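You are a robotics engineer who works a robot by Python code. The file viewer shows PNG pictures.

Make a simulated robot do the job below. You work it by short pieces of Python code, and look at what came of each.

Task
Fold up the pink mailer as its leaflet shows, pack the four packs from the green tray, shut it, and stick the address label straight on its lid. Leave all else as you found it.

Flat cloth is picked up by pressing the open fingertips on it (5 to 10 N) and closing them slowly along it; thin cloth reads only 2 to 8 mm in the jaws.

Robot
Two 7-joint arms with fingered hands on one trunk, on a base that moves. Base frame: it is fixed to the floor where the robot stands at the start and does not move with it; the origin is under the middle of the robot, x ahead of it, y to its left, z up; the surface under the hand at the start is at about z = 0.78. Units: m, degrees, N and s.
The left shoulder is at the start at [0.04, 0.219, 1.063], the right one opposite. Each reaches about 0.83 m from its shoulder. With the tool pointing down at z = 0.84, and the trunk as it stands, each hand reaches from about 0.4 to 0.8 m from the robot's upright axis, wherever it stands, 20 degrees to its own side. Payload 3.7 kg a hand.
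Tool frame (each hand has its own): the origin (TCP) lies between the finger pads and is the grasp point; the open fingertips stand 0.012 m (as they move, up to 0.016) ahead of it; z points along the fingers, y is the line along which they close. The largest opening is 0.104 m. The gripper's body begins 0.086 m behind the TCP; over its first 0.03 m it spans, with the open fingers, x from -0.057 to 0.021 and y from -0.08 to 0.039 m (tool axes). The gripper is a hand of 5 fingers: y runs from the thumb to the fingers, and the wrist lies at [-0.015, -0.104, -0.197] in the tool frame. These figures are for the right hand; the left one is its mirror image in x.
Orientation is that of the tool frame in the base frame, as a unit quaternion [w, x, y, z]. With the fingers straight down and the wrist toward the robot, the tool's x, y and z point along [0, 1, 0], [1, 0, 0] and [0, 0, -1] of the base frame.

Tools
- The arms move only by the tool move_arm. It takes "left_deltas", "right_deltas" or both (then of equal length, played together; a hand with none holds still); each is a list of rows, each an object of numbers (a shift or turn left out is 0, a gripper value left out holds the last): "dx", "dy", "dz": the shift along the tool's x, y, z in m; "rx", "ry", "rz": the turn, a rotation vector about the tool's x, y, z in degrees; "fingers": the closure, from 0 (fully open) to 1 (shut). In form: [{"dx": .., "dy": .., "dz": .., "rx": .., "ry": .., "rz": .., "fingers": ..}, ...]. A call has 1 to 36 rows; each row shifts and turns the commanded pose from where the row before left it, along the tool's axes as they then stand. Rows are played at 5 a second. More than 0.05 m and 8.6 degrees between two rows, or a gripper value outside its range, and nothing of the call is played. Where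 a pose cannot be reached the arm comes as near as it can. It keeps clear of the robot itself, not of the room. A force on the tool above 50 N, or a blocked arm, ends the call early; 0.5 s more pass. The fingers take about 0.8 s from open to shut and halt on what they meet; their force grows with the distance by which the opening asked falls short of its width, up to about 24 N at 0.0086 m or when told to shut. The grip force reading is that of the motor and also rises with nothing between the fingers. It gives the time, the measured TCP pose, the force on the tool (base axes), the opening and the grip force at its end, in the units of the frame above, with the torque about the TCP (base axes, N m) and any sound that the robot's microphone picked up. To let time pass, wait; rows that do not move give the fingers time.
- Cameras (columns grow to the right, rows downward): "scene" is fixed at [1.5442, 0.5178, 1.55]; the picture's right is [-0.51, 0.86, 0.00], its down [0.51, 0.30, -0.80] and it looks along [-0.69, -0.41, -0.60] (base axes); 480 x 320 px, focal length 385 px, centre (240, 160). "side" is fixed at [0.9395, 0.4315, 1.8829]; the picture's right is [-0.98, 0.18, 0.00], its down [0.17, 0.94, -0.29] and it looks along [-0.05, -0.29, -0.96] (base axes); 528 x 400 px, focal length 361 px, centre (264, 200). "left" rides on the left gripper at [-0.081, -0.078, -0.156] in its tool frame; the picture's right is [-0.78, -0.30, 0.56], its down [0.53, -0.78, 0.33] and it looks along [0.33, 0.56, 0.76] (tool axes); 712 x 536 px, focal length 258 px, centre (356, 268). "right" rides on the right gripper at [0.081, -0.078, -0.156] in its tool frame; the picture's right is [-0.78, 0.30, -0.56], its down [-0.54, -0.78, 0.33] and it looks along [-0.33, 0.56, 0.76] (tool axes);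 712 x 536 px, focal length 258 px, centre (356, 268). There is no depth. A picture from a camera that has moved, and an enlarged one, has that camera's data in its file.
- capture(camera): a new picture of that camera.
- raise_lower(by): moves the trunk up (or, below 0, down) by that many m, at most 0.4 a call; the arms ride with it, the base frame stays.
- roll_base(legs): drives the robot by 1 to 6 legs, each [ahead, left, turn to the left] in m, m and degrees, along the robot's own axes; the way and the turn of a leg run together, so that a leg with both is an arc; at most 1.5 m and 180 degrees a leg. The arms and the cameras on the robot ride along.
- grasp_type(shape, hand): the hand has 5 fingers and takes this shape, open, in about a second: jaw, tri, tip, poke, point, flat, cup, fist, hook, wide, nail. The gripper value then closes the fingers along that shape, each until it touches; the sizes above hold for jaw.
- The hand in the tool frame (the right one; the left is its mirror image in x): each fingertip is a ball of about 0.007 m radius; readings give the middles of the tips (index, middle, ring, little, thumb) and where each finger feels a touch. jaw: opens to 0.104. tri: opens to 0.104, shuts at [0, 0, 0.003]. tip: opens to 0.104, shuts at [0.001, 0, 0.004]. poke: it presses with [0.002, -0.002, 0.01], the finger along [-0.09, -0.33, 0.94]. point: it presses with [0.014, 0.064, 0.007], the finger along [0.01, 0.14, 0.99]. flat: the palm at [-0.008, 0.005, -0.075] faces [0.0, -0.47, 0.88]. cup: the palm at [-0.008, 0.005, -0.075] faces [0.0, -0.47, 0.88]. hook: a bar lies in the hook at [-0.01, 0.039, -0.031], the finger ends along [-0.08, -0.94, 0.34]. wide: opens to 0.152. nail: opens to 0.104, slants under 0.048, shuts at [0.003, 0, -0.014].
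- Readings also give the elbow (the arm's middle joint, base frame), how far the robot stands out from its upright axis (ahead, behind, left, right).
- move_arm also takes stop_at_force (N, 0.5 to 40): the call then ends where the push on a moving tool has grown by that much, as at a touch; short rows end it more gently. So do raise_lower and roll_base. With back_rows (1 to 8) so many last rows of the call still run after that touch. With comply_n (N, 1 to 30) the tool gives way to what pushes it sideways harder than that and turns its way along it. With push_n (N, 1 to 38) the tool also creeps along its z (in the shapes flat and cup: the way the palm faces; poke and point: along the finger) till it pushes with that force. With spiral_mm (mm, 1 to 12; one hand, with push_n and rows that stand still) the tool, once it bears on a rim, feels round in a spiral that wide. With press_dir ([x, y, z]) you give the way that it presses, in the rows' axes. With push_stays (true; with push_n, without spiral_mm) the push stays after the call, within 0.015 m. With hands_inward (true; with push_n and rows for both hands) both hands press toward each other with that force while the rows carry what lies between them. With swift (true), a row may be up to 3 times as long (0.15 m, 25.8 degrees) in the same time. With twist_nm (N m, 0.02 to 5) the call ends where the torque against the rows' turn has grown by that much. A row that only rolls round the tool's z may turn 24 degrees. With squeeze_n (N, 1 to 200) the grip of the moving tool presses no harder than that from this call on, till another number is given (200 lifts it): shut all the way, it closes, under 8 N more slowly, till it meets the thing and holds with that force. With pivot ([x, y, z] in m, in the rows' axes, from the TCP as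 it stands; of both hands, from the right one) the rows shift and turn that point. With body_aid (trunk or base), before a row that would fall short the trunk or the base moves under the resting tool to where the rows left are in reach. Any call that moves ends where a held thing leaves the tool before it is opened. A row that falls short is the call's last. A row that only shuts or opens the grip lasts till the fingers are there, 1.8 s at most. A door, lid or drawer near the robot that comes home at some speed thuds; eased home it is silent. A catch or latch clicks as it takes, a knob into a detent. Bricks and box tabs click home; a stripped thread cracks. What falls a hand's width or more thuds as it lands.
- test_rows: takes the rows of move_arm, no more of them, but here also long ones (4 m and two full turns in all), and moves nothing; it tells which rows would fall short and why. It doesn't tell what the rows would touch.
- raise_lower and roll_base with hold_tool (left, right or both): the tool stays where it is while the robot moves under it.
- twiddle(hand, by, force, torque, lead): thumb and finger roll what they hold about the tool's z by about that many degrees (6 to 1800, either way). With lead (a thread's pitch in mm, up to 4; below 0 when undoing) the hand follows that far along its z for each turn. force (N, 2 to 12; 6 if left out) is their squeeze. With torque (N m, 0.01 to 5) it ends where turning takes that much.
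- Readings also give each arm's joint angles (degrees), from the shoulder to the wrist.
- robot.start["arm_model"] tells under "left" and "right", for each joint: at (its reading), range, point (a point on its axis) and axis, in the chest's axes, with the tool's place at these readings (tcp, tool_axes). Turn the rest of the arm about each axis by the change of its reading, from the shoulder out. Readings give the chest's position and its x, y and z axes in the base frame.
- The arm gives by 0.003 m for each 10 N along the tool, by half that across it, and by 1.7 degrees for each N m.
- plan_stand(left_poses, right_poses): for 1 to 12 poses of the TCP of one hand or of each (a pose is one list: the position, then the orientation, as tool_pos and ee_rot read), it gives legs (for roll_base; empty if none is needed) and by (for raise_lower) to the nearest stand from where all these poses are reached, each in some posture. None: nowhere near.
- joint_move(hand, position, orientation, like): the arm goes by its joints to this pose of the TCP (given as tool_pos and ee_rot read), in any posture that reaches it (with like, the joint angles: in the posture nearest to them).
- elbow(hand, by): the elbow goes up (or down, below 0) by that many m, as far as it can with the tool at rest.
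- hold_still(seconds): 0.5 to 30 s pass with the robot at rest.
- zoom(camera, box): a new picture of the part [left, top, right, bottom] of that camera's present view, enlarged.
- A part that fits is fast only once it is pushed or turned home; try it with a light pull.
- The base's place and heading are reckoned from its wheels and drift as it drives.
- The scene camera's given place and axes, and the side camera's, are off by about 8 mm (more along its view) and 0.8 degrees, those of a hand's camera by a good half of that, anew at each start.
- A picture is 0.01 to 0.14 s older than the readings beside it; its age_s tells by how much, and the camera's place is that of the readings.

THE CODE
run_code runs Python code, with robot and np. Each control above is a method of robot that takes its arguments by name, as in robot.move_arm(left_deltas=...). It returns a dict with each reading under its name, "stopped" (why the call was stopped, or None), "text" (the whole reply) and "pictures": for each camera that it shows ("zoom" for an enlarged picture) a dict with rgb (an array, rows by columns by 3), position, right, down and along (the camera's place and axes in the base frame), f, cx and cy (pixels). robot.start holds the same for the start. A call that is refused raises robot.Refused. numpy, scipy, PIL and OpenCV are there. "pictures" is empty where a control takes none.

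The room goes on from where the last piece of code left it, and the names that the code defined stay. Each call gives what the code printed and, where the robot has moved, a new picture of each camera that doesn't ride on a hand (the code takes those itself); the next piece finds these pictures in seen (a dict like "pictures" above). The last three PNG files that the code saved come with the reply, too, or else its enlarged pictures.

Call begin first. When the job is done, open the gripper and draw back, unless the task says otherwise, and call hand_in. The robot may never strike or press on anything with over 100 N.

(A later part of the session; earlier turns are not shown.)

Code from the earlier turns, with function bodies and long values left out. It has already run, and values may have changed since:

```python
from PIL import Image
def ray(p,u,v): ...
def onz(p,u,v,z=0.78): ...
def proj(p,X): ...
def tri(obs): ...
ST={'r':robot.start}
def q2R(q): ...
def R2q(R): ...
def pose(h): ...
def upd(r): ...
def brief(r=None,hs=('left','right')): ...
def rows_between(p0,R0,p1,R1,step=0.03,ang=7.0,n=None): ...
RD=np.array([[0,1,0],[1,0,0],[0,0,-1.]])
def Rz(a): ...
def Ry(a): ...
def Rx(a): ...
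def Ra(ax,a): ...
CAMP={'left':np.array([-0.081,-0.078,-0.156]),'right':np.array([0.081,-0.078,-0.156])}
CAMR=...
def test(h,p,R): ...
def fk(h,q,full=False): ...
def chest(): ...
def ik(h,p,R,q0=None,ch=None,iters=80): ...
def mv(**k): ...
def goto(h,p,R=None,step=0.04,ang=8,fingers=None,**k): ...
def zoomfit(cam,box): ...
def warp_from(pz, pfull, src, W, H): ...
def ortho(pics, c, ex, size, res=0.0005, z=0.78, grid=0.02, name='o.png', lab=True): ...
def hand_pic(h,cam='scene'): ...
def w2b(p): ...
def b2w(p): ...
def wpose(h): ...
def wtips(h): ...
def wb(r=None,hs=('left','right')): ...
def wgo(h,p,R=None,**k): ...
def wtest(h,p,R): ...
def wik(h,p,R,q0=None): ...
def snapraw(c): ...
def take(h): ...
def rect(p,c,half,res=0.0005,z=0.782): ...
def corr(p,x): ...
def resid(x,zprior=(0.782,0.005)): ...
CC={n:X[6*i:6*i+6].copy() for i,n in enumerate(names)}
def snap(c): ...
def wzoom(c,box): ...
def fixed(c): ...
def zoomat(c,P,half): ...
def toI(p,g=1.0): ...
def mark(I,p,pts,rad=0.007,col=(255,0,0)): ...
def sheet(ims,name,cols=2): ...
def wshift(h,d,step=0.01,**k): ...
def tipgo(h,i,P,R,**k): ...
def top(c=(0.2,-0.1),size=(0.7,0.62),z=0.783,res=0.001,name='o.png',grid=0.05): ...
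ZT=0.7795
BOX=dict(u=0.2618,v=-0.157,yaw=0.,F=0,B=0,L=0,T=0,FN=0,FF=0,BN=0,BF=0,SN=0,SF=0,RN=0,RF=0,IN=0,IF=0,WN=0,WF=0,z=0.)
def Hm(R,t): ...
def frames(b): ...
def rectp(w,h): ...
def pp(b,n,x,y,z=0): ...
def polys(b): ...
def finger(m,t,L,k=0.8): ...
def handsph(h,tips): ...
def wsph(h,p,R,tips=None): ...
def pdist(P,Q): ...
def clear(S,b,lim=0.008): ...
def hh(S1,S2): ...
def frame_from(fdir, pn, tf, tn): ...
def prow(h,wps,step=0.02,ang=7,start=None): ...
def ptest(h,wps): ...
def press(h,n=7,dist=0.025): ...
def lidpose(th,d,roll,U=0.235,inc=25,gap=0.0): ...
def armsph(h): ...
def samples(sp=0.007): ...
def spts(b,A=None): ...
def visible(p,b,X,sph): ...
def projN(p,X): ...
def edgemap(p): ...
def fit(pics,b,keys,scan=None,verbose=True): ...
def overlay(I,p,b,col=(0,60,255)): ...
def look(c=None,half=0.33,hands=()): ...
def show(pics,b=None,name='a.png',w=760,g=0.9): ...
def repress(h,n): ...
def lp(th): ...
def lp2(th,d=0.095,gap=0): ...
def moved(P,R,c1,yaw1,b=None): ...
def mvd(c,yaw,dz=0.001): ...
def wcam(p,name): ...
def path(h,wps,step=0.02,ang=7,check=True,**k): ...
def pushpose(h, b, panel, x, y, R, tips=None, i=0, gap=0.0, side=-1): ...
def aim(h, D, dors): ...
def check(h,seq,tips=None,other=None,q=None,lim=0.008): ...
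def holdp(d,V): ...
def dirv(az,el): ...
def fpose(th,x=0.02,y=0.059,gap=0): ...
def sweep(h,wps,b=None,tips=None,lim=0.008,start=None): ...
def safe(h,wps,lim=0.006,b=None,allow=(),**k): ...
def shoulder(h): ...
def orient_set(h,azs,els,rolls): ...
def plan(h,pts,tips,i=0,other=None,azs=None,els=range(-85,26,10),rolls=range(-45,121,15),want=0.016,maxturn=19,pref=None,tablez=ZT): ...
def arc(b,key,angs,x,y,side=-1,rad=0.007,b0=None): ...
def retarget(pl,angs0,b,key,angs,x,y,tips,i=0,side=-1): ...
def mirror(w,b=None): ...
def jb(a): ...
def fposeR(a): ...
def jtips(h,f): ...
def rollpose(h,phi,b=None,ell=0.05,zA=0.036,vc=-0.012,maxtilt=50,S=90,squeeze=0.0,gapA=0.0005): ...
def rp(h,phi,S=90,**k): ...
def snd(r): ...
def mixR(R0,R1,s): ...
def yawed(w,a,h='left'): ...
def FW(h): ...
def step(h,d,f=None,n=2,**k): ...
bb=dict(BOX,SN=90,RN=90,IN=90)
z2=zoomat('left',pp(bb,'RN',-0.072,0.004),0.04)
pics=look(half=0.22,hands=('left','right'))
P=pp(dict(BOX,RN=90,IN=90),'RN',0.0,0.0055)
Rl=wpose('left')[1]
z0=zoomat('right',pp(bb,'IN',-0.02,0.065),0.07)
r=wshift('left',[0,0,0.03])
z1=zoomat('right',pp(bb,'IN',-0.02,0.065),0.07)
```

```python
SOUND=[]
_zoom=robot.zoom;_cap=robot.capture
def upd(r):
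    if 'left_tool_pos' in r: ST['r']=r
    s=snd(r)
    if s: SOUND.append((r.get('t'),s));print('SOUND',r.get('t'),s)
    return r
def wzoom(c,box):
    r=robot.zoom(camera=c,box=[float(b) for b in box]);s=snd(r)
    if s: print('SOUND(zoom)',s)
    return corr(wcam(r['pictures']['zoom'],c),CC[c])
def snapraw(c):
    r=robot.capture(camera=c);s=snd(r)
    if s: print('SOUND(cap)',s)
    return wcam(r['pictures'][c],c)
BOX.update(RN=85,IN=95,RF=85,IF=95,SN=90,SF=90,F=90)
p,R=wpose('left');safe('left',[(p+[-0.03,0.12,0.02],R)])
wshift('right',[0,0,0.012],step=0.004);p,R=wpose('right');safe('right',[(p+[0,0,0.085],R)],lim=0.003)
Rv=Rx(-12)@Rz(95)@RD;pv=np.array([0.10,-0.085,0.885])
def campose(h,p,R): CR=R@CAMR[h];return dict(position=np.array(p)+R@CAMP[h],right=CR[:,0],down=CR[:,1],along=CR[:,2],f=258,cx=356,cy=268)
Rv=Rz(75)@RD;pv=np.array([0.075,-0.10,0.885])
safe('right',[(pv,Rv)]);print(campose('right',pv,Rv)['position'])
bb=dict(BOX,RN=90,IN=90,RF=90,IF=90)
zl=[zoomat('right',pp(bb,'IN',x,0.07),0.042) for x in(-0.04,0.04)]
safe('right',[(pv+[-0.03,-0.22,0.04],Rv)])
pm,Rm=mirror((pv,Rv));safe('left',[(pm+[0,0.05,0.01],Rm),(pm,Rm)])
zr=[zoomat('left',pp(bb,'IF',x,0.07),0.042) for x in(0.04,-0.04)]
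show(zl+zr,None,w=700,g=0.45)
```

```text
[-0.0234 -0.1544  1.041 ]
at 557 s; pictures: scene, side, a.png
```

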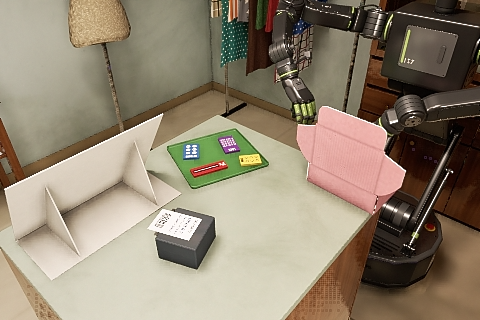

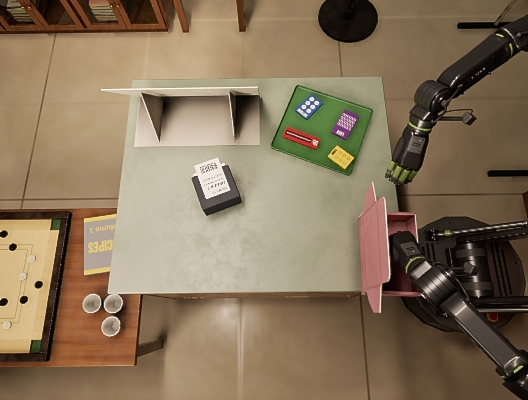

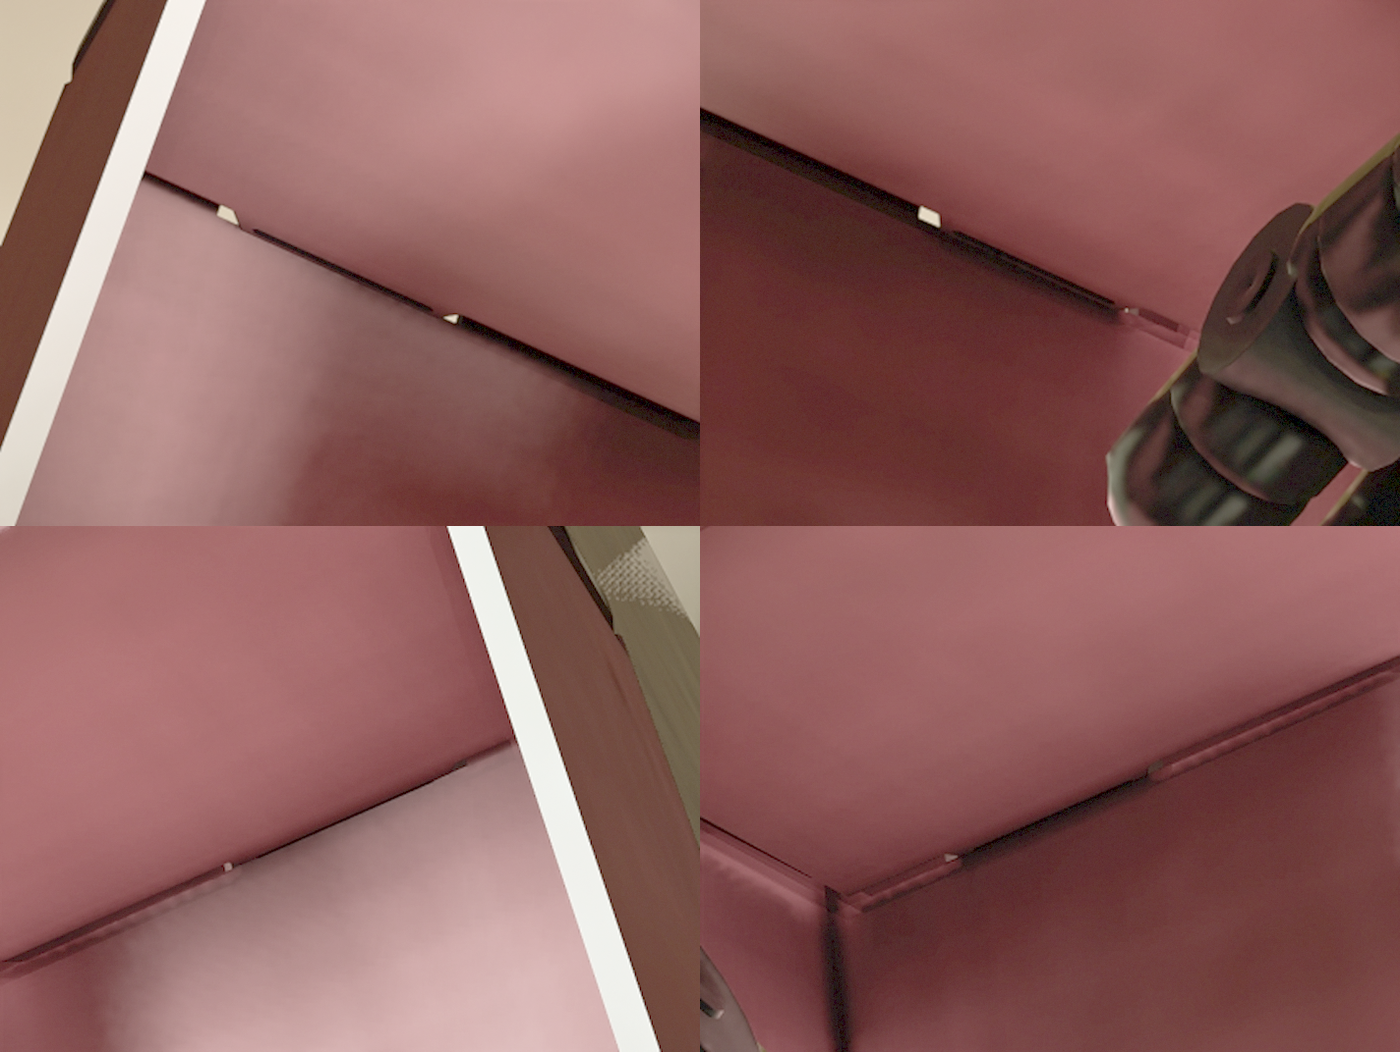

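```python
p,R=wpose('left');safe('left',[(p+[0,0.08,0.03],R)])
upd(robot.grasp_type(shape='jaw',hand='left'));mv(left_deltas=[{'fingers':0.6},{},{}])
pics=look(half=0.25,hands=('left','right'));b=fit(pics,dict(BOX),['u','v','yaw','F','B','L']);BOX.update(b)
Rq=Rz(BOX['yaw'])@RD;G=pp(dict(BOX,SN=90),'SN',-0.012,0.034,0.0037);G[1]-=0.001;print(G)
safe('left',[(G+[0,0,0.075],Rq),(G,Rq)],lim=0.004,step=0.02)
for f in(0.8,0.87,0.95):
    F=FW('left');r=step('left',[0,np.clip(F[1]*0.0004,-0.002,0.002),0],f,squeeze_n=12);print(FW('left').round(1),r['left_finger_gap'],r['left_grip_force'])
B0=dict(BOX);G0,Rg0=wpose('left')
r=path('left',[mvd((0.112,-0.15),-90,0.0005)],step=0.006,ang=3,stop_at_force=8);wb(r,['left'])
for k in range(6):
    r=step('left',[0,np.clip(FW('left')[1]*0.0004,-0.002,0.002),-0.0012],n=1);F=FW('left');print(F.round(1),r['left_finger_gap'],r['left_grip_force'])
    if F[2]>7: break
for f in(0.91,0.87,0.8):
    r=mv(left_deltas=[{'fingers':f},{},{}]);print(f,FW('left').round(1),r['left_finger_gap'],r['left_grip_force'])
BOX.update(u=0.112,v=-0.15,yaw=-90)
pics=look(half=0.25,hands=('left','right'));b=fit(pics,dict(BOX),['u','v','yaw','F','B','L']);BOX.update(b);show([pics[1],pics[3]],b,w=560)
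```

```text
fit {'u': 0.0749, 'v': -0.0964, 'yaw': -92.5, 'F': 88.6, 'B': 87.8, 'L': 1.5}
[0.0678 0.0163 0.815 ]
[0.7 0.3 0.8] 0.0208 0.1
[ 0.1 -0.5  1.2] 0.0141 3.9
[-0.1 -0.   0. ] 0.0133 12.3
t 570.0 stopped: None
  left [ 0.1019 -0.0381  0.8179] y [-0. -1. -0.] z [-0.  0. -1.] F [-0.6  0.6  1.4] gap 0.0124 grip 11.7 J [83, 24, -99, 63, -56, 56, 115]
  >> left_touch: [[-0.0061, 0.007, 0.003], [0.0102, 0.0069, 0.0031], [0.0275, 0.0056, 0.0002], -, [0.0, -0.0028, 0.0021]]
[-0. -1.  2.] 0.0125 11.9
[-0.7  0.3  4.3] 0.0129 12.0
[-1.3  0.1  5.6] 0.013 12.6
[-0.8 -0.3  7.3] 0.0131 11.6
0.91 [-0.2 -1.   2.1] 0.0109 4.5
0.87 [-0.8 -0.2  1.6] 0.0144 0.1
0.8 [0.3 0.2 0.1] 0.0211 0.1
fit {'u': 0.1158, 'v': -0.151, 'yaw': -87.3, 'F': 93.0, 'B': 86.8, 'L': 1.9}
at 576 s; pictures: scene, side, a.png
```

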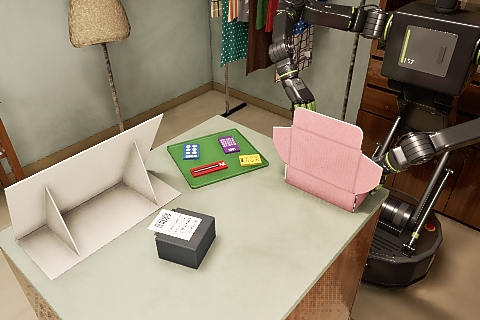

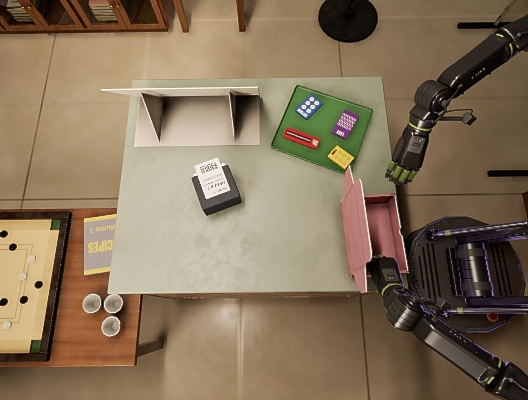

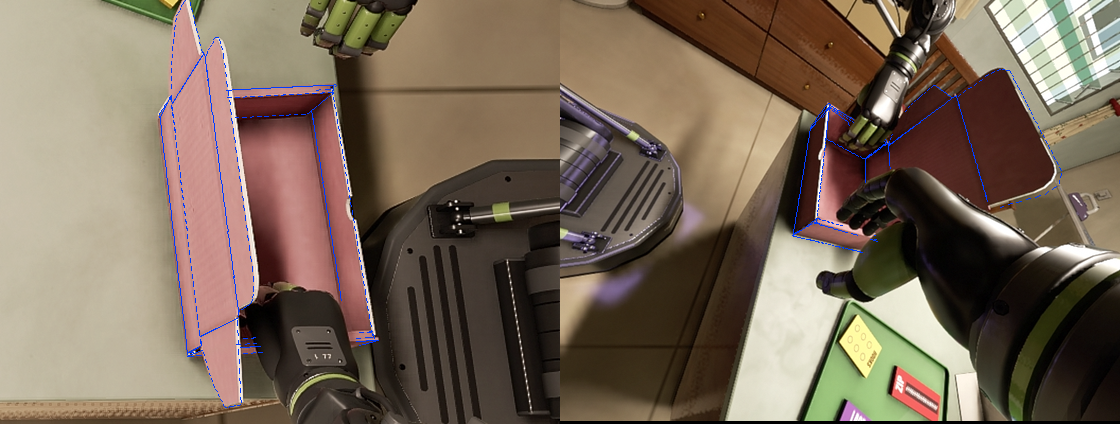

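```python
mv(left_deltas=[{'fingers':0.65},{},{}],squeeze_n=200);wshift('left',[0,0,0.075],step=0.02)
upd(robot.grasp_type(shape='poke',hand='left'));mv(left_deltas=[{},{}])
BOX.update(F=90)
def b2(u,v,z): return (frames(BOX)['base']@np.array([u,v,0,1]))[:3]*[1,1,0]+[0,0,z]
Rv=Rz(BOX['yaw']+160)@RD;pv=b2(0.03,-0.02,0.885)
safe('right',[(pv+[-0.03,-0.1,0.03],Rv),(pv,Rv)])
bb=dict(BOX,RN=90,IN=90,RF=90,IF=90)
z0=zoomat('right',pp(bb,'IN',0,0.07),0.075)
Rl=Rz(BOX['yaw'])@RD;P=pp(bb,'RN',0.0,0.0075);print(P)
t=np.array(ST['r']['left_fingertips'][0]);safe('left',[(P+[0,0,0.022]-Rl@t,Rl)])
r=wshift('left',[0,0,-0.025],step=0.002,stop_at_force=2.5);print(wtips('left')[0]);wb(r,['left'])
show([z0,zoomat('right',P,0.05),zoomat('left',P,0.05),zoomat('scene',P,0.08)],None,w=600,g=0.55)
```

```text
[ 0.1107 -0.0417  0.853 ]
[ 0.1126 -0.0419  0.8628]
t 585.2 stopped: stopped in row 9 (left hand): the force on the tool changed by as much as was asked; the commanded pose now lies on the row's line, as far along as the tool got
  left [ 0.1146 -0.0428  0.8649] y [ 0.04 -1.   -0.  ] z [-0.  0. -1.] F [-0.5  0.3  1.9] gap 0.0003 grip 0.1 J [87, 24, -99, 62, -56, 59, 120]
  >> left_touch: [[-0.0021, -0.0016, 0.0077], -, -, -, -]
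at 585 s; pictures: scene, side, a.png
```

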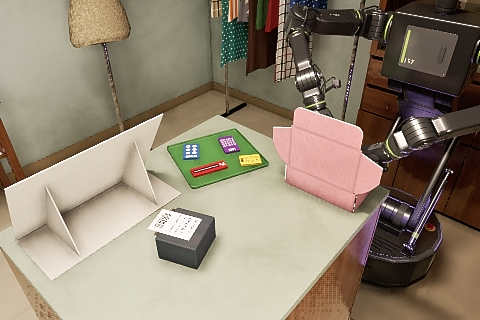

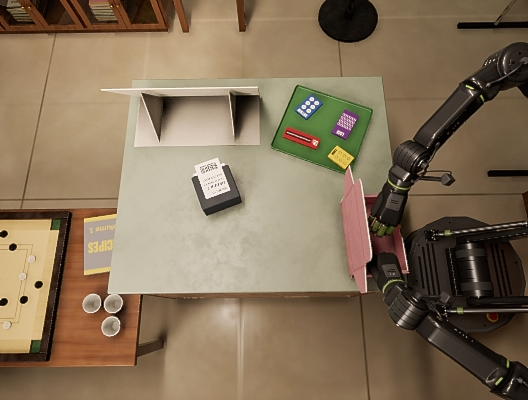

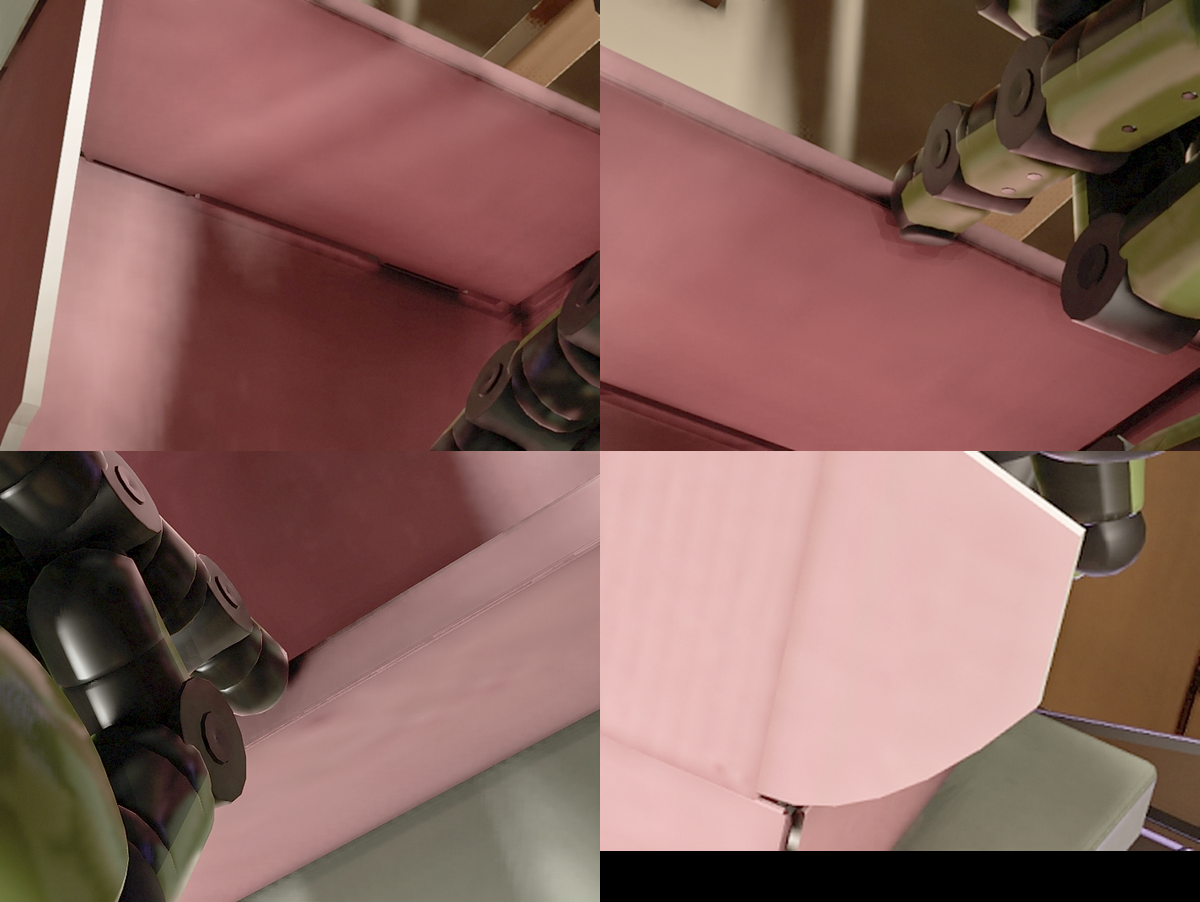

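```python
for k in range(9):
    r=step('left',[0,0,-0.001],n=1);F=FW('left');print(F.round(1),wtips('left')[0])
    if F[2]>12: break
z0=zoomat('right',pp(bb,'IN',-0.04,0.07),0.035)
r=step('left',[0,0,0.005]);r=wshift('left',[0,0,0.03])
z1=zoomat('right',pp(bb,'IN',-0.04,0.07),0.035)
show([z0,z1],None,w=700,g=0.5)
```

```text
[-0.8  0.3  2. ] [ 0.1123 -0.0441  0.8619]
[ 0.3 -0.6  3.9] [ 0.1123 -0.0444  0.8615]
[-0.2 -1.   4.5] [ 0.1132 -0.0438  0.8614]
[ 0.3 -1.1  4.9] [ 0.1123 -0.0449  0.8601]
[ 0.3 -0.7  2.7] [ 0.1106 -0.0441  0.8557]
[ 0.5 -0.7  2.1] [ 0.1101 -0.0403  0.8579]
[ 1.2  0.3 -0.6] [ 0.1095 -0.0399  0.8557]
[-0.1 -0.5  0. ] [ 0.1123 -0.0426  0.8547]
[ 1.  -0.4  0.8] [ 0.1108 -0.0421  0.8537]
at 593 s; pictures: scene, side, a.png
```

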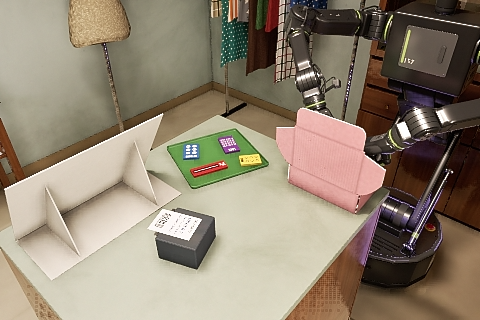

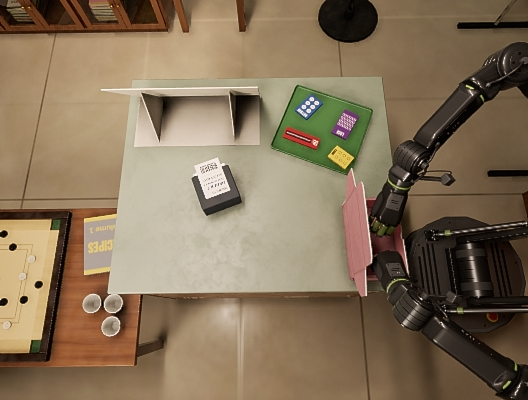

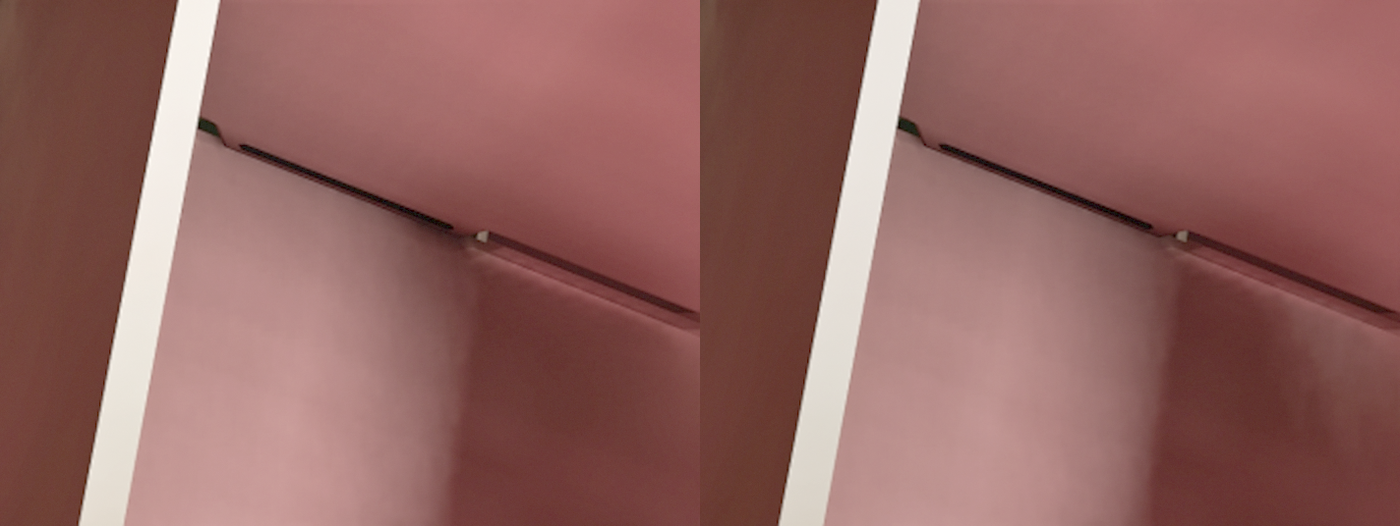

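```python
pics=look(half=0.25,hands=('left','right'));b=fit(pics,dict(BOX),['u','v','yaw','B','L'],scan={'v':np.arange(-0.16,-0.13,0.002)});BOX.update(b)
wshift('left',[0,0.01,0.03]);upd(robot.grasp_type(shape='jaw',hand='left'));mv(left_deltas=[{'fingers':0.55},{},{}])
Rr=Rz(BOX['yaw']+172)@RD;pr=b2(0.04,-0.012,ZT+0.014)
safe('right',[(pr+[0,0,0.10],Rr),(pr+[0,0,0.014],Rr)]);press('right',16)
Rq=Rz(BOX['yaw'])@RD;t=np.array(ST['r']['left_fingertips'][1]);G=b2(-0.108+0.007+0.008,0.0,ZT+0.032)-Rq@t
safe('left',[(G+[0,0,0.075],Rq),(G,Rq)],lim=0.003,step=0.02)
out=-Rz(BOX['yaw'])[:,0]
r=wshift('left',out*0.015,step=0.001,stop_at_force=3);wb(r)
for k in range(12):
    F=FW('left');Fo=-F@out
    r=step('left',out*np.clip((5-Fo)*0.0003,-0.001,0.001)+np.array([0,0,-0.001 if k>1 else 0]),n=1);print(FW('left').round(1),wtips('left')[1])
    if FW('left')[2]>7: break
bb=dict(BOX,RN=90,IN=90,RF=90,IF=90);z0=zoomat('right',pp(bb,'IN',-0.04,0.07),0.035)
r=wshift('left',-out*0.008,step=0.002);z1=zoomat('right',pp(bb,'IN',-0.04,0.07),0.035)
show([z0,z1],None,w=700,g=0.5)
```

```text
fit {'u': 0.115, 'v': -0.1406, 'yaw': -88.2, 'B': 86.9, 'L': 2.1}
t 607.1 stopped: stopped in row 12 (left hand): the force on the tool changed by as much as was asked; the commanded pose now lies on the row's line, as far along as the tool got
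  left [ 0.1013 -0.0094  0.8135] y [ 0.03 -1.   -0.  ] z [ 0.  0. -1.] F [ 0.1 -3.   0.5] gap 0.0475 grip 0.1 J [82, 28, -98, 64, -57, 56, 114]
  right [ 0.1062 -0.1798  0.7938] y [0.11 0.99 0.01] z [-0.    0.01 -1.  ] F [-1.1  0.  15.5] gap 0.052 grip 0.0 J [85, 26, -110, 64, -47, 47, 114]
  >> left_touch: [[-0.0073, 0.0261, 0.0045], [0.0111, 0.0258, 0.0037], [0.0266, 0.0243, -0.0002], -, -]
  >> right_touch: [[0.009, 0.0371, 0.0111], [-0.0098, 0.0322, 0.0119], -, -, [0.004, -0.0378, 0.0116]]
[ 1.9 -3.5 -0.4] [ 0.1121 -0.0405  0.8119]
[ 0.7 -3.5  0.4] [ 0.112  -0.0405  0.8119]
[-0.4 -5.8  1.2] [ 0.1132 -0.0395  0.8116]
[-0.6 -5.1  1.7] [ 0.1143 -0.0403  0.8106]
[ 1.4 -4.8  2.8] [ 0.1147 -0.0402  0.8108]
[ 0.  -4.7  2.5] [ 0.1139 -0.038   0.8112]
[ 1.  -4.1  3.2] [ 0.1134 -0.0415  0.8094]
[-0.4 -5.1  2.2] [ 0.1143 -0.0407  0.8076]
[ 0.3 -4.3  3.5] [ 0.1135 -0.041   0.8057]
[-0.6 -4.4  3.2] [ 0.1142 -0.0391  0.8055]
[ 0.  -5.3  4. ] [ 0.1139 -0.0402  0.8052]
[-0.2 -5.8  3.6] [ 0.1121 -0.0402  0.8045]
at 620 s; pictures: scene, side, a.png
```

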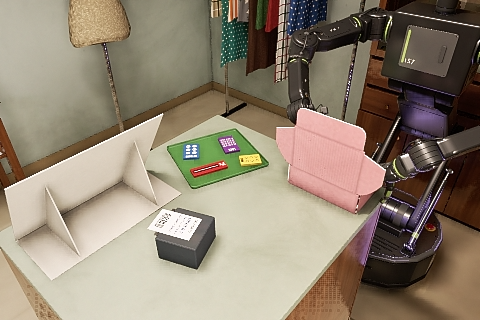

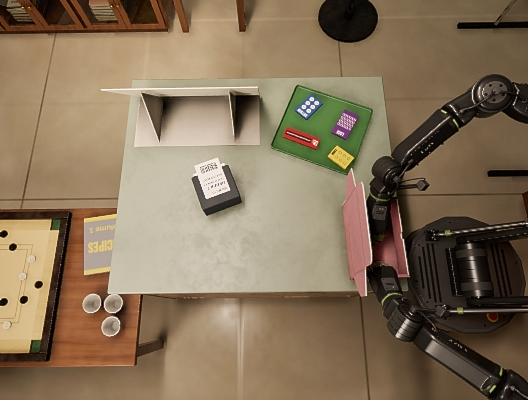

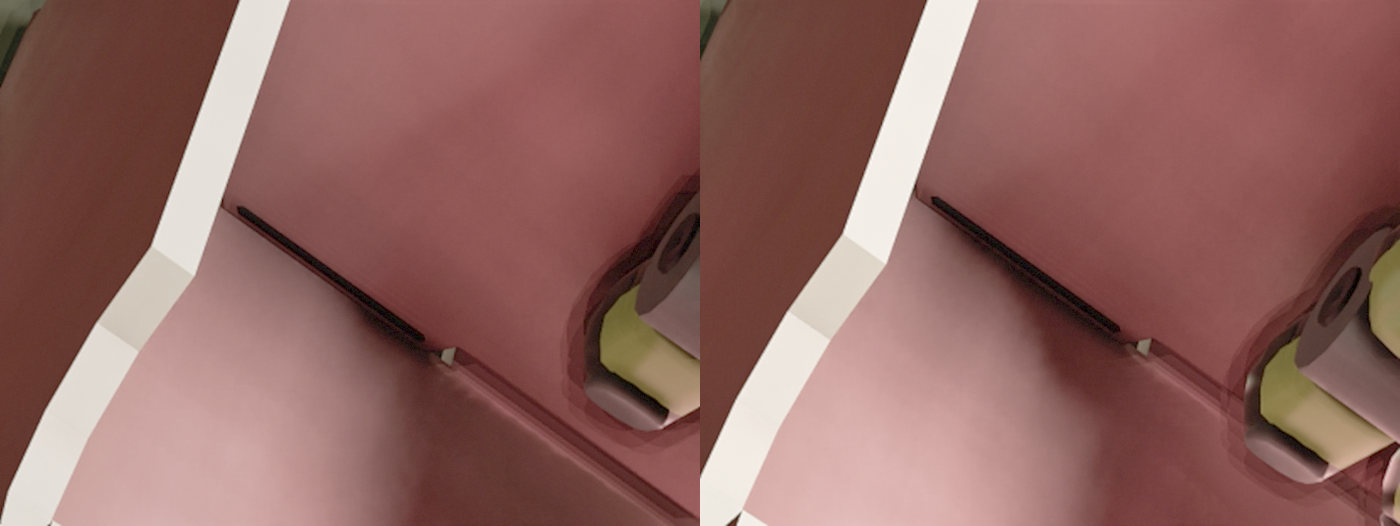

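```python
wshift('left',[0,0,0.085],step=0.02);p,R=wpose('left');safe('left',[(p+[-0.04,0.16,0.03],R)])
wshift('right',[0,0,0.012],step=0.004);p,R=wpose('right');safe('right',[(p+[0,0,0.09],R)],lim=0.003)
Rr=Rz(BOX['yaw']+180)@RD
def camat(h,P,R): return np.array(P)-R@CAMP[h],R
def oview(c,P,size=(0.05,0.03),res=0.00007,z=None):
    zz=zoomat(c,P,0.04);ex=Rz(BOX['yaw'])[:,1]
    o=ortho([zz],P[:2],ex[:2],size,res=res,z=ZT+0.003,grid=0.005,name='t.png');I=Image.open('t.png');a=np.asarray(I).astype(float);return Image.fromarray((255*(a/255)**0.55).astype(np.uint8))
ims=[]
safe('right',[camat('right',b2(-0.085,-0.088,1.04),Rr)])
ims.append(oview('right',b2(-0.108,-0.04,ZT+0.003)));ims.append(oview('right',b2(-0.108,0.04,ZT+0.003)))
safe('right',[camat('right',b2(0.085,-0.088,1.04),Rr)])
ims.append(oview('right',b2(0.108,-0.04,ZT+0.003)));ims.append(oview('right',b2(0.108,0.04,ZT+0.003)))
sheet(ims,'a.png',2)
import os;os.remove('t.png')
```

```text
at 628 s; pictures: scene, side, a.png
```

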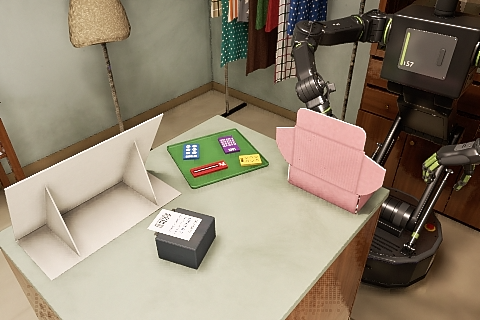

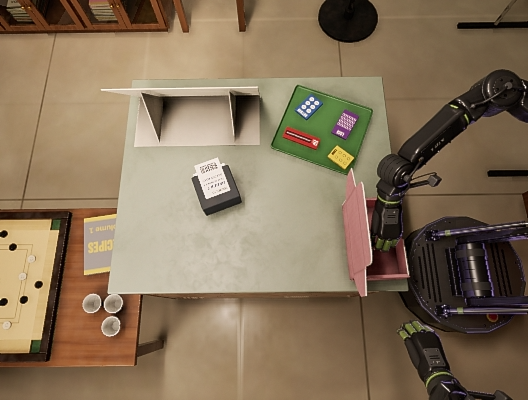

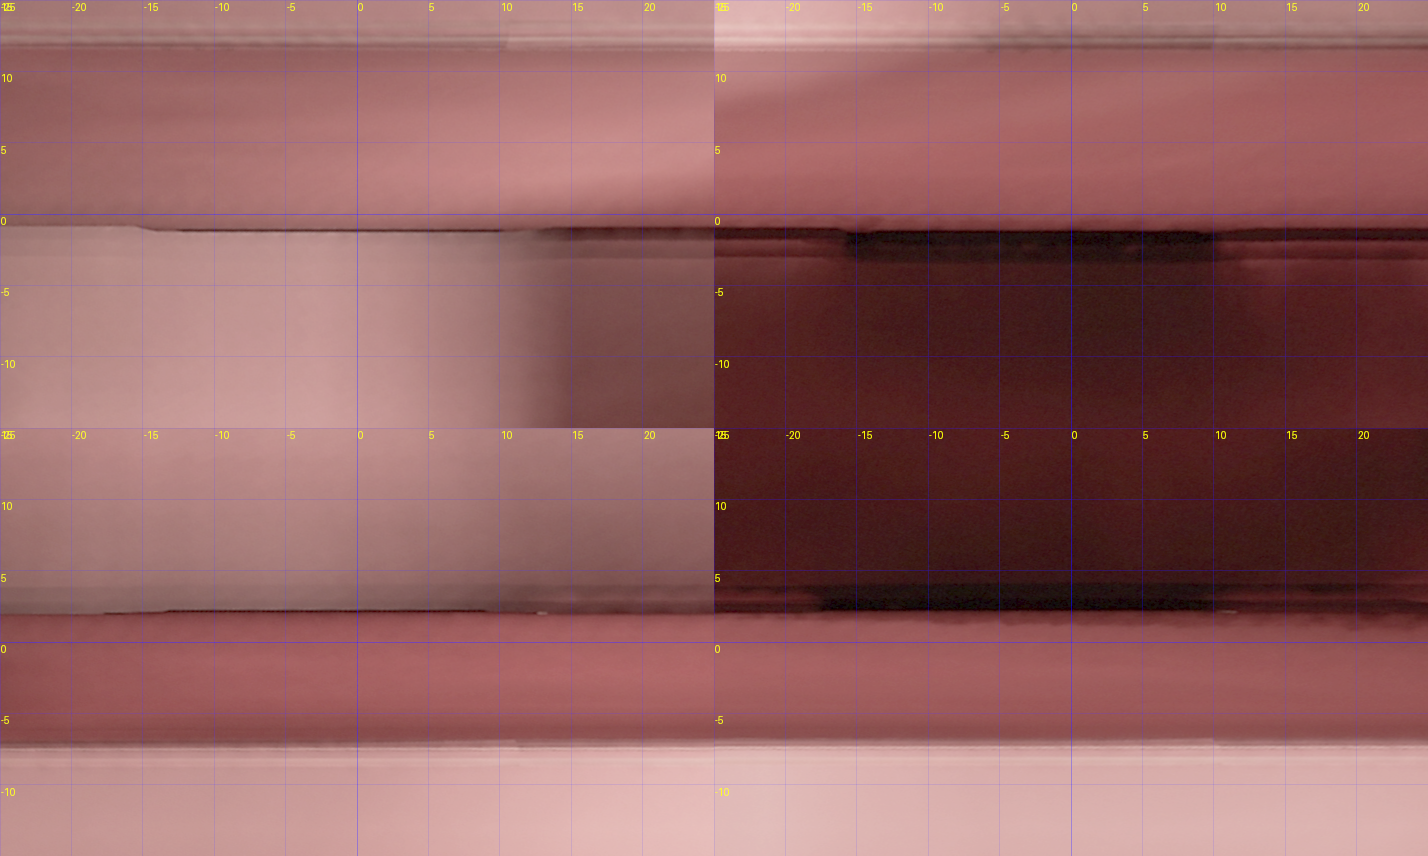

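```python
Rr=Rz(BOX['yaw']+172)@RD;pr=b2(0.04,-0.012,ZT+0.014)
safe('right',[(pr+[0,0,0.10],Rr),(pr+[0,0,0.014],Rr)]);press('right',8)
mv(left_deltas=[{'fingers':0.65},{},{}])
Rq=Rz(BOX['yaw'])@RD;G=b2(-0.1135,-0.008,0.803)
safe('left',[(G+[0,0.04,0.09],Rq),(G+[0,0,0.08],Rq),(G,Rq)],lim=0.003,step=0.02)
Pt=pp(bb,'IN',-0.04,0.07);ims=[zoomat('right',Pt,0.03)]
for f in(0.8,0.87,0.93,1.0,None,None):
    F=FW('left');r=step('left',[0,np.clip(F[1]*0.0004,-0.002,0.002),np.clip(F[2]*0.0003,-0.001,0.001)],f,squeeze_n=200);print(f,FW('left').round(1),r['left_finger_gap'],r['left_grip_force'])
wb(r,['left']);ims.append(zoomat('right',Pt,0.03))
show(ims,None,w=700,g=0.5)
```

```text
0.8 [-0.5 -0.6 -0.5] 0.0205 0.0
0.87 [-0.7 -3.7 -1. ] 0.0119 2.8
0.93 [-2.4 -1.2  0.1] 0.0104 10.3
1.0 [-0.5  0.9  0.9] 0.0072 24.4
None [-0.9  0.   0.6] 0.0071 23.4
None [ 0.5 -1.2 -0.3] 0.0071 23.7
t 645.7 stopped: None
  left [ 0.1018 -0.028   0.8013] y [ 0.02 -1.    0.  ] z [ 0.  0. -1.] F [ 0.5 -1.2 -0.3] gap 0.0071 grip 23.7 J [81, 25, -100, 62, -56, 54, 114]
  >> left_touch: [[-0.0047, 0.0064, 0.0043], [0.0103, 0.005, 0.0044], [0.0272, 0.005, 0.0001], [0.043, 0.0048, -0.0117], [-0.0013, -0.0038, 0.0007]]
  >> right_touch: [-, [-0.0094, 0.0334, 0.0117], -, -, [0.0044, -0.0397, 0.0119]]
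at 646 s; pictures: scene, side, a.png
```

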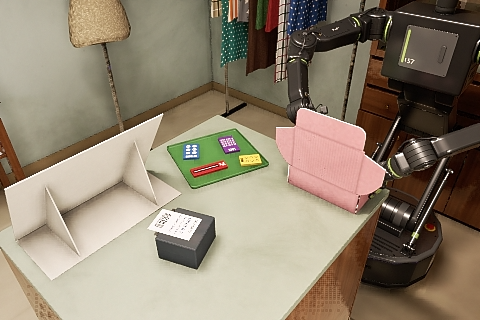

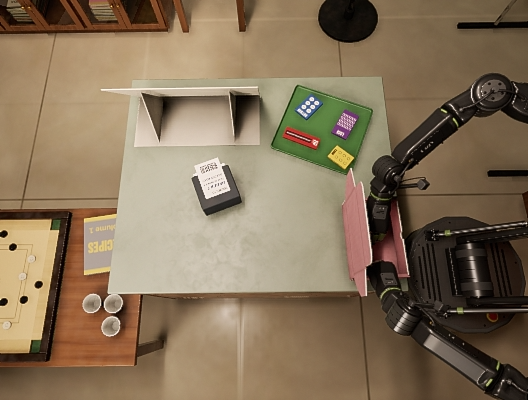

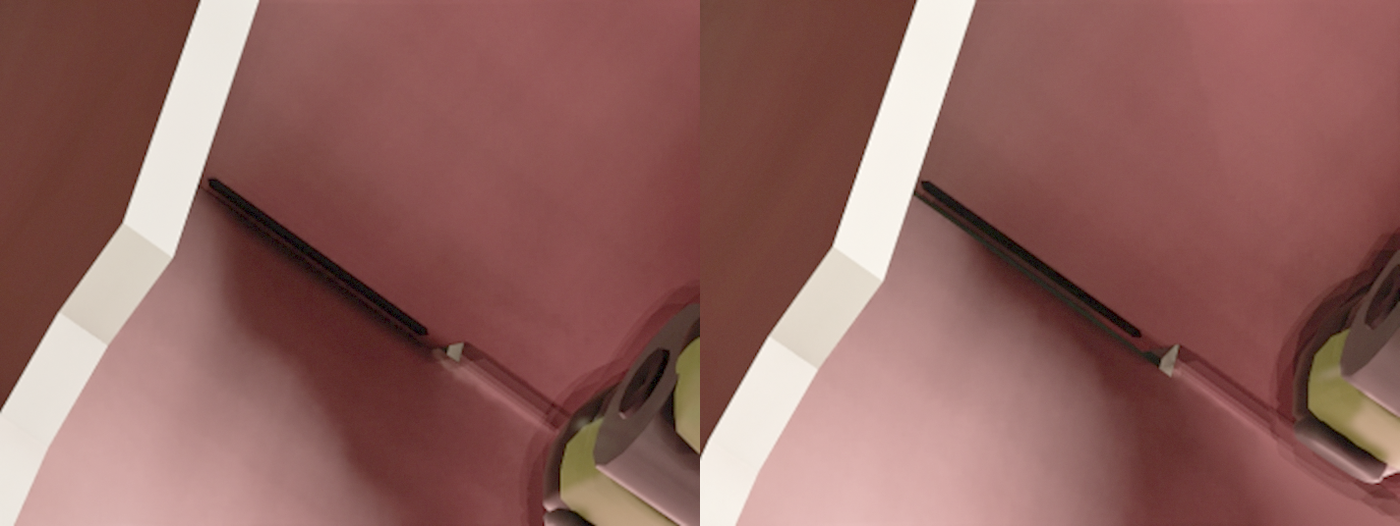

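```python
repress('right',12)
ims=[]
for k in range(6):
    F=FW('left')
    r=mv(left_deltas=[dict(rx=2.2,dz=float(np.clip((3-F[2])*0.0003,-0.001,0.001)),dy=float(np.clip(-F[1]*0.0003,-0.001,0.001))),{},{}],pivot=[0,-0.004,0.002]);print(k,FW('left').round(1),r['left_finger_gap'],r['left_grip_force'],r['left_wrist_torque'])
    if k in(2,5): ims.append(zoomat('right',Pt,0.03))
wb(r,['left']);show(ims,None,w=700,g=0.5)
```

```text
0 [-1.   0.1  0.4] 0.0067 23.6 [-0.03, 0.05, -0.17]
1 [-2.6 -0.5 -0.4] 0.0067 24.4 [-0.09, 0.03, -0.14]
2 [-2.2 -0.3  3. ] 0.0067 23.8 [-0.06, -0.01, -0.13]
3 [-0.7  0.5  2.9] 0.0066 24.0 [-0.11, 0.01, -0.11]
4 [-1.1  0.9  3.2] 0.0066 23.9 [-0.11, 0.02, -0.08]
5 [-1.4 -0.2  2.4] 0.0065 24.0 [-0.17, 0.02, -0.1]
t 651.7 stopped: None
  left [ 0.1016 -0.031   0.8001] y [ 0.03 -0.97 -0.23] z [-0.01  0.23 -0.97] F [-1.4 -0.2  2.4] gap 0.0065 grip 24.0 J [87, 18, -108, 61, -63, 56, 125]
  >> left_touch: [[-0.0051, 0.0046, 0.0038], [0.0109, 0.0044, 0.0039], [0.0283, 0.005, 0.0025], -, [-0.0002, -0.0052, 0.0009]]
  >> right_touch: [[0.01, 0.0352, 0.0123], [-0.0067, 0.0325, 0.0114], -, -, [0.0025, -0.0365, 0.011]]
at 652 s; pictures: scene, side, a.png
```

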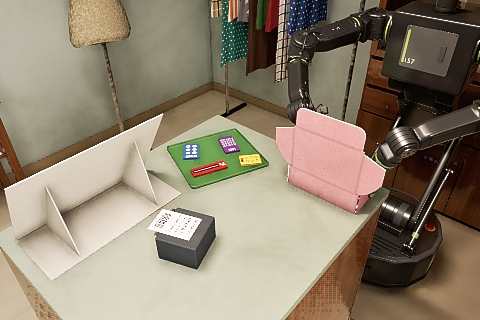

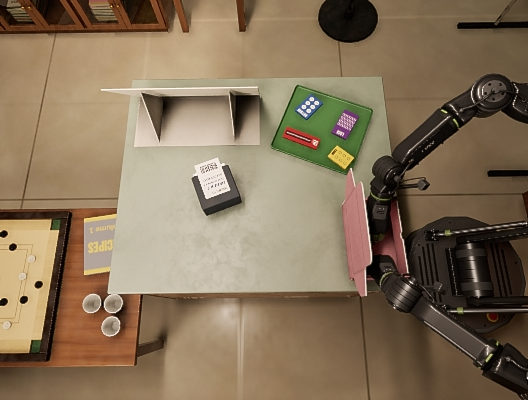

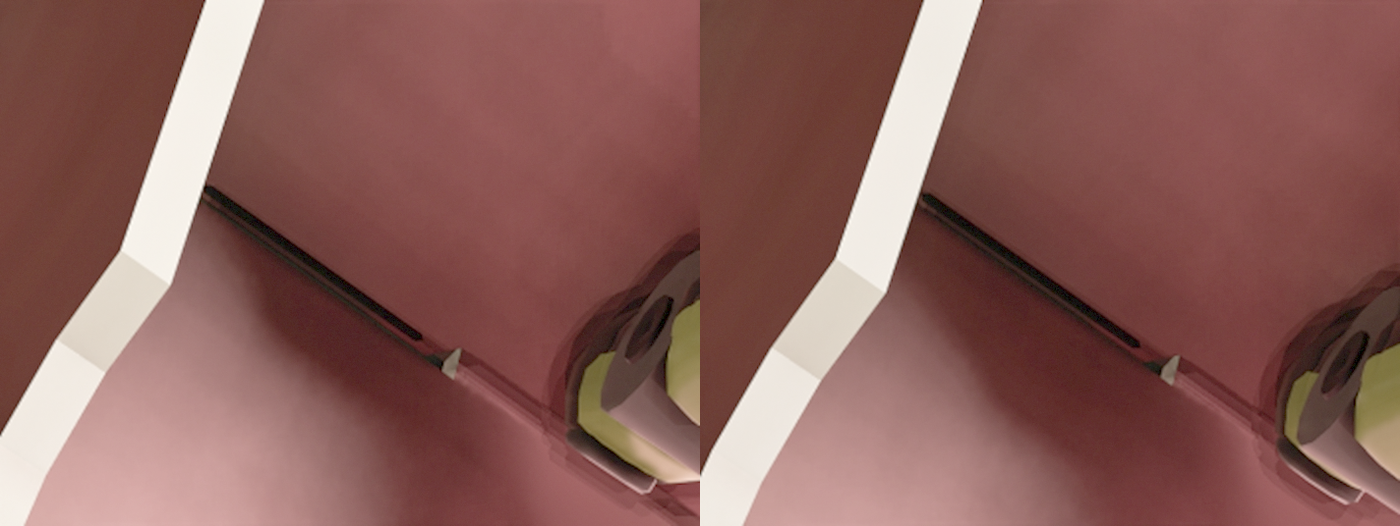

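```python
ims=[]
for k,sq in enumerate((24,24,18,14,10,7,5)):
    F=FW('left');R=wpose('left')[1];d=R.T@np.array([0,np.clip((F[1]+2)*0.0003,-0.001,0.001),-np.clip((7-F[2])*0.0003,-0.0005,0.0012)])
    r=mv(left_deltas=[dict(rx=0.6,dx=float(d[0]),dy=float(d[1]),dz=float(d[2])),{},{}],pivot=[0,-0.004,0.002],squeeze_n=sq);print(sq,FW('left').round(1),r['left_finger_gap'],r['left_grip_force'],r['left_wrist_torque'],wpose('left')[0])
    if k in(4,6): ims.append(zoomat('right',Pt,0.03))
wb(r,['left']);show(ims,None,w=700,g=0.5)
```

```text
24 [-1.5 -2.5  4.8] 0.0065 23.9 [-0.2, 0.0, -0.08] [ 0.1016 -0.0311  0.8   ]
24 [-2.  -0.2  6.3] 0.0067 23.6 [-0.21, 0.01, -0.12] [ 0.1015 -0.0312  0.7998]
18 [-1.1 -2.   6.9] 0.0072 18.2 [-0.13, -0.03, -0.06] [ 0.1033 -0.0318  0.8007]
14 [-1.8 -3.3  5.5] 0.0078 14.4 [-0.15, -0.02, -0.07] [ 0.1034 -0.0319  0.8006]
10 [-1.6 -2.5  6.5] 0.0081 10.4 [-0.13, -0.01, -0.06] [ 0.1032 -0.0323  0.8004]
SOUND 658.1 ['heard: click, click']
7 [-0.7 -1.8  6.1] 0.0087 7.8 [-0.07, -0.03, -0.07] [ 0.1021 -0.0309  0.7997]
5 [-0.7 -2.4  7.5] 0.0078 5.4 [-0.05, -0.01, -0.08] [ 0.1024 -0.0311  0.7994]
t 659.0 stopped: None
  left [ 0.1024 -0.0311  0.7994] y [ 0.03 -0.95 -0.3 ] z [-0.    0.3  -0.95] F [-0.7 -2.4  7.5] gap 0.0078 grip 5.4 J [88, 15, -110, 59, -65, 58, 127]
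  >> left_touch: [[-0.0072, 0.0049, 0.0059], [0.0101, 0.0052, 0.0059], [0.0291, 0.0039, 0.0028], -, [-0.0007, -0.0057, 0.0017]]
  >> right_touch: [[0.0097, 0.0354, 0.0116], -, -, -, [0.0037, -0.037, 0.012]]
at 659 s; pictures: scene, side, a.png
```

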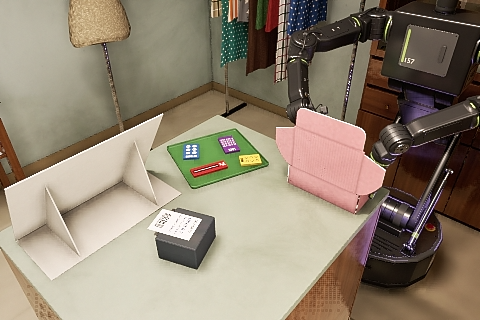

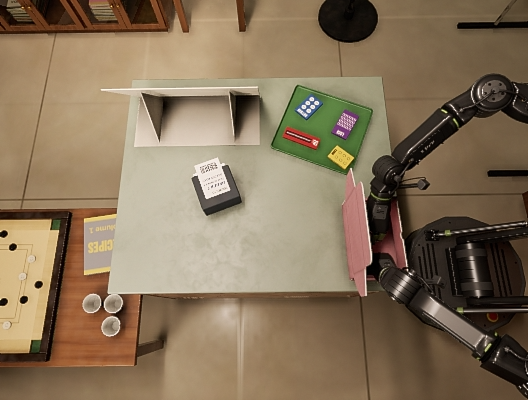

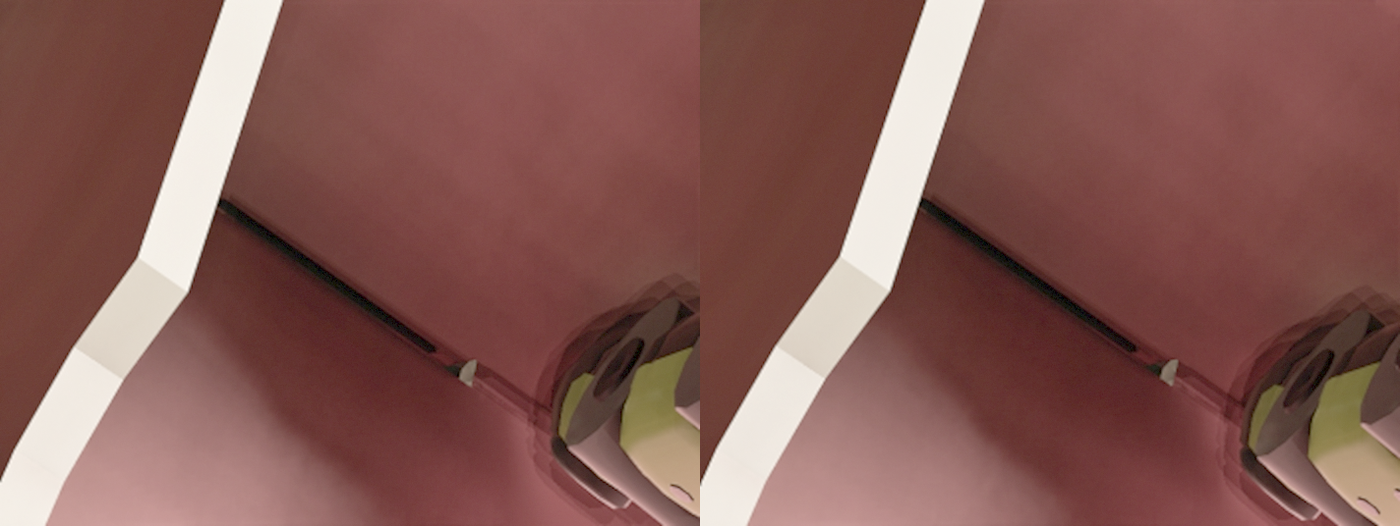

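```python
r=mv(left_deltas=[dict(rx=0.6,dz=0.0005),{},{}],pivot=[0,-0.004,0.002],squeeze_n=3);print(FW('left').round(1),r['left_finger_gap'],r['left_grip_force'])
for f in(0.9,0.85,0.75):
    r=mv(left_deltas=[{'fingers':f},{},{}]);print(f,FW('left').round(1),r['left_finger_gap'],r['left_grip_force'])
ims=[zoomat('right',Pt,0.03)]
p,R=wpose('left');path('left',[(p+[0,0.002,0.012],Rq)],step=0.005,ang=4,squeeze_n=200);mv(left_deltas=[{'fingers':0.6},{}]);wshift('left',[0,0,0.075],step=0.02)
ims.append(zoomat('right',pp(bb,'IN',0,0.07),0.07))
show(ims,None,w=700,g=0.5)
```

```text
SOUND 659.8 ['heard: click, click']
[ 0.4 -2.4  6. ] 0.009 3.2
0.9 [-0.7 -1.4  2.4] 0.01 0.0
0.85 [-0.8  0.5  1. ] 0.0145 0.0
0.75 [-0.2  1.1  5.1] 0.0271 0.1
at 668 s; pictures: scene, side, a.png
```

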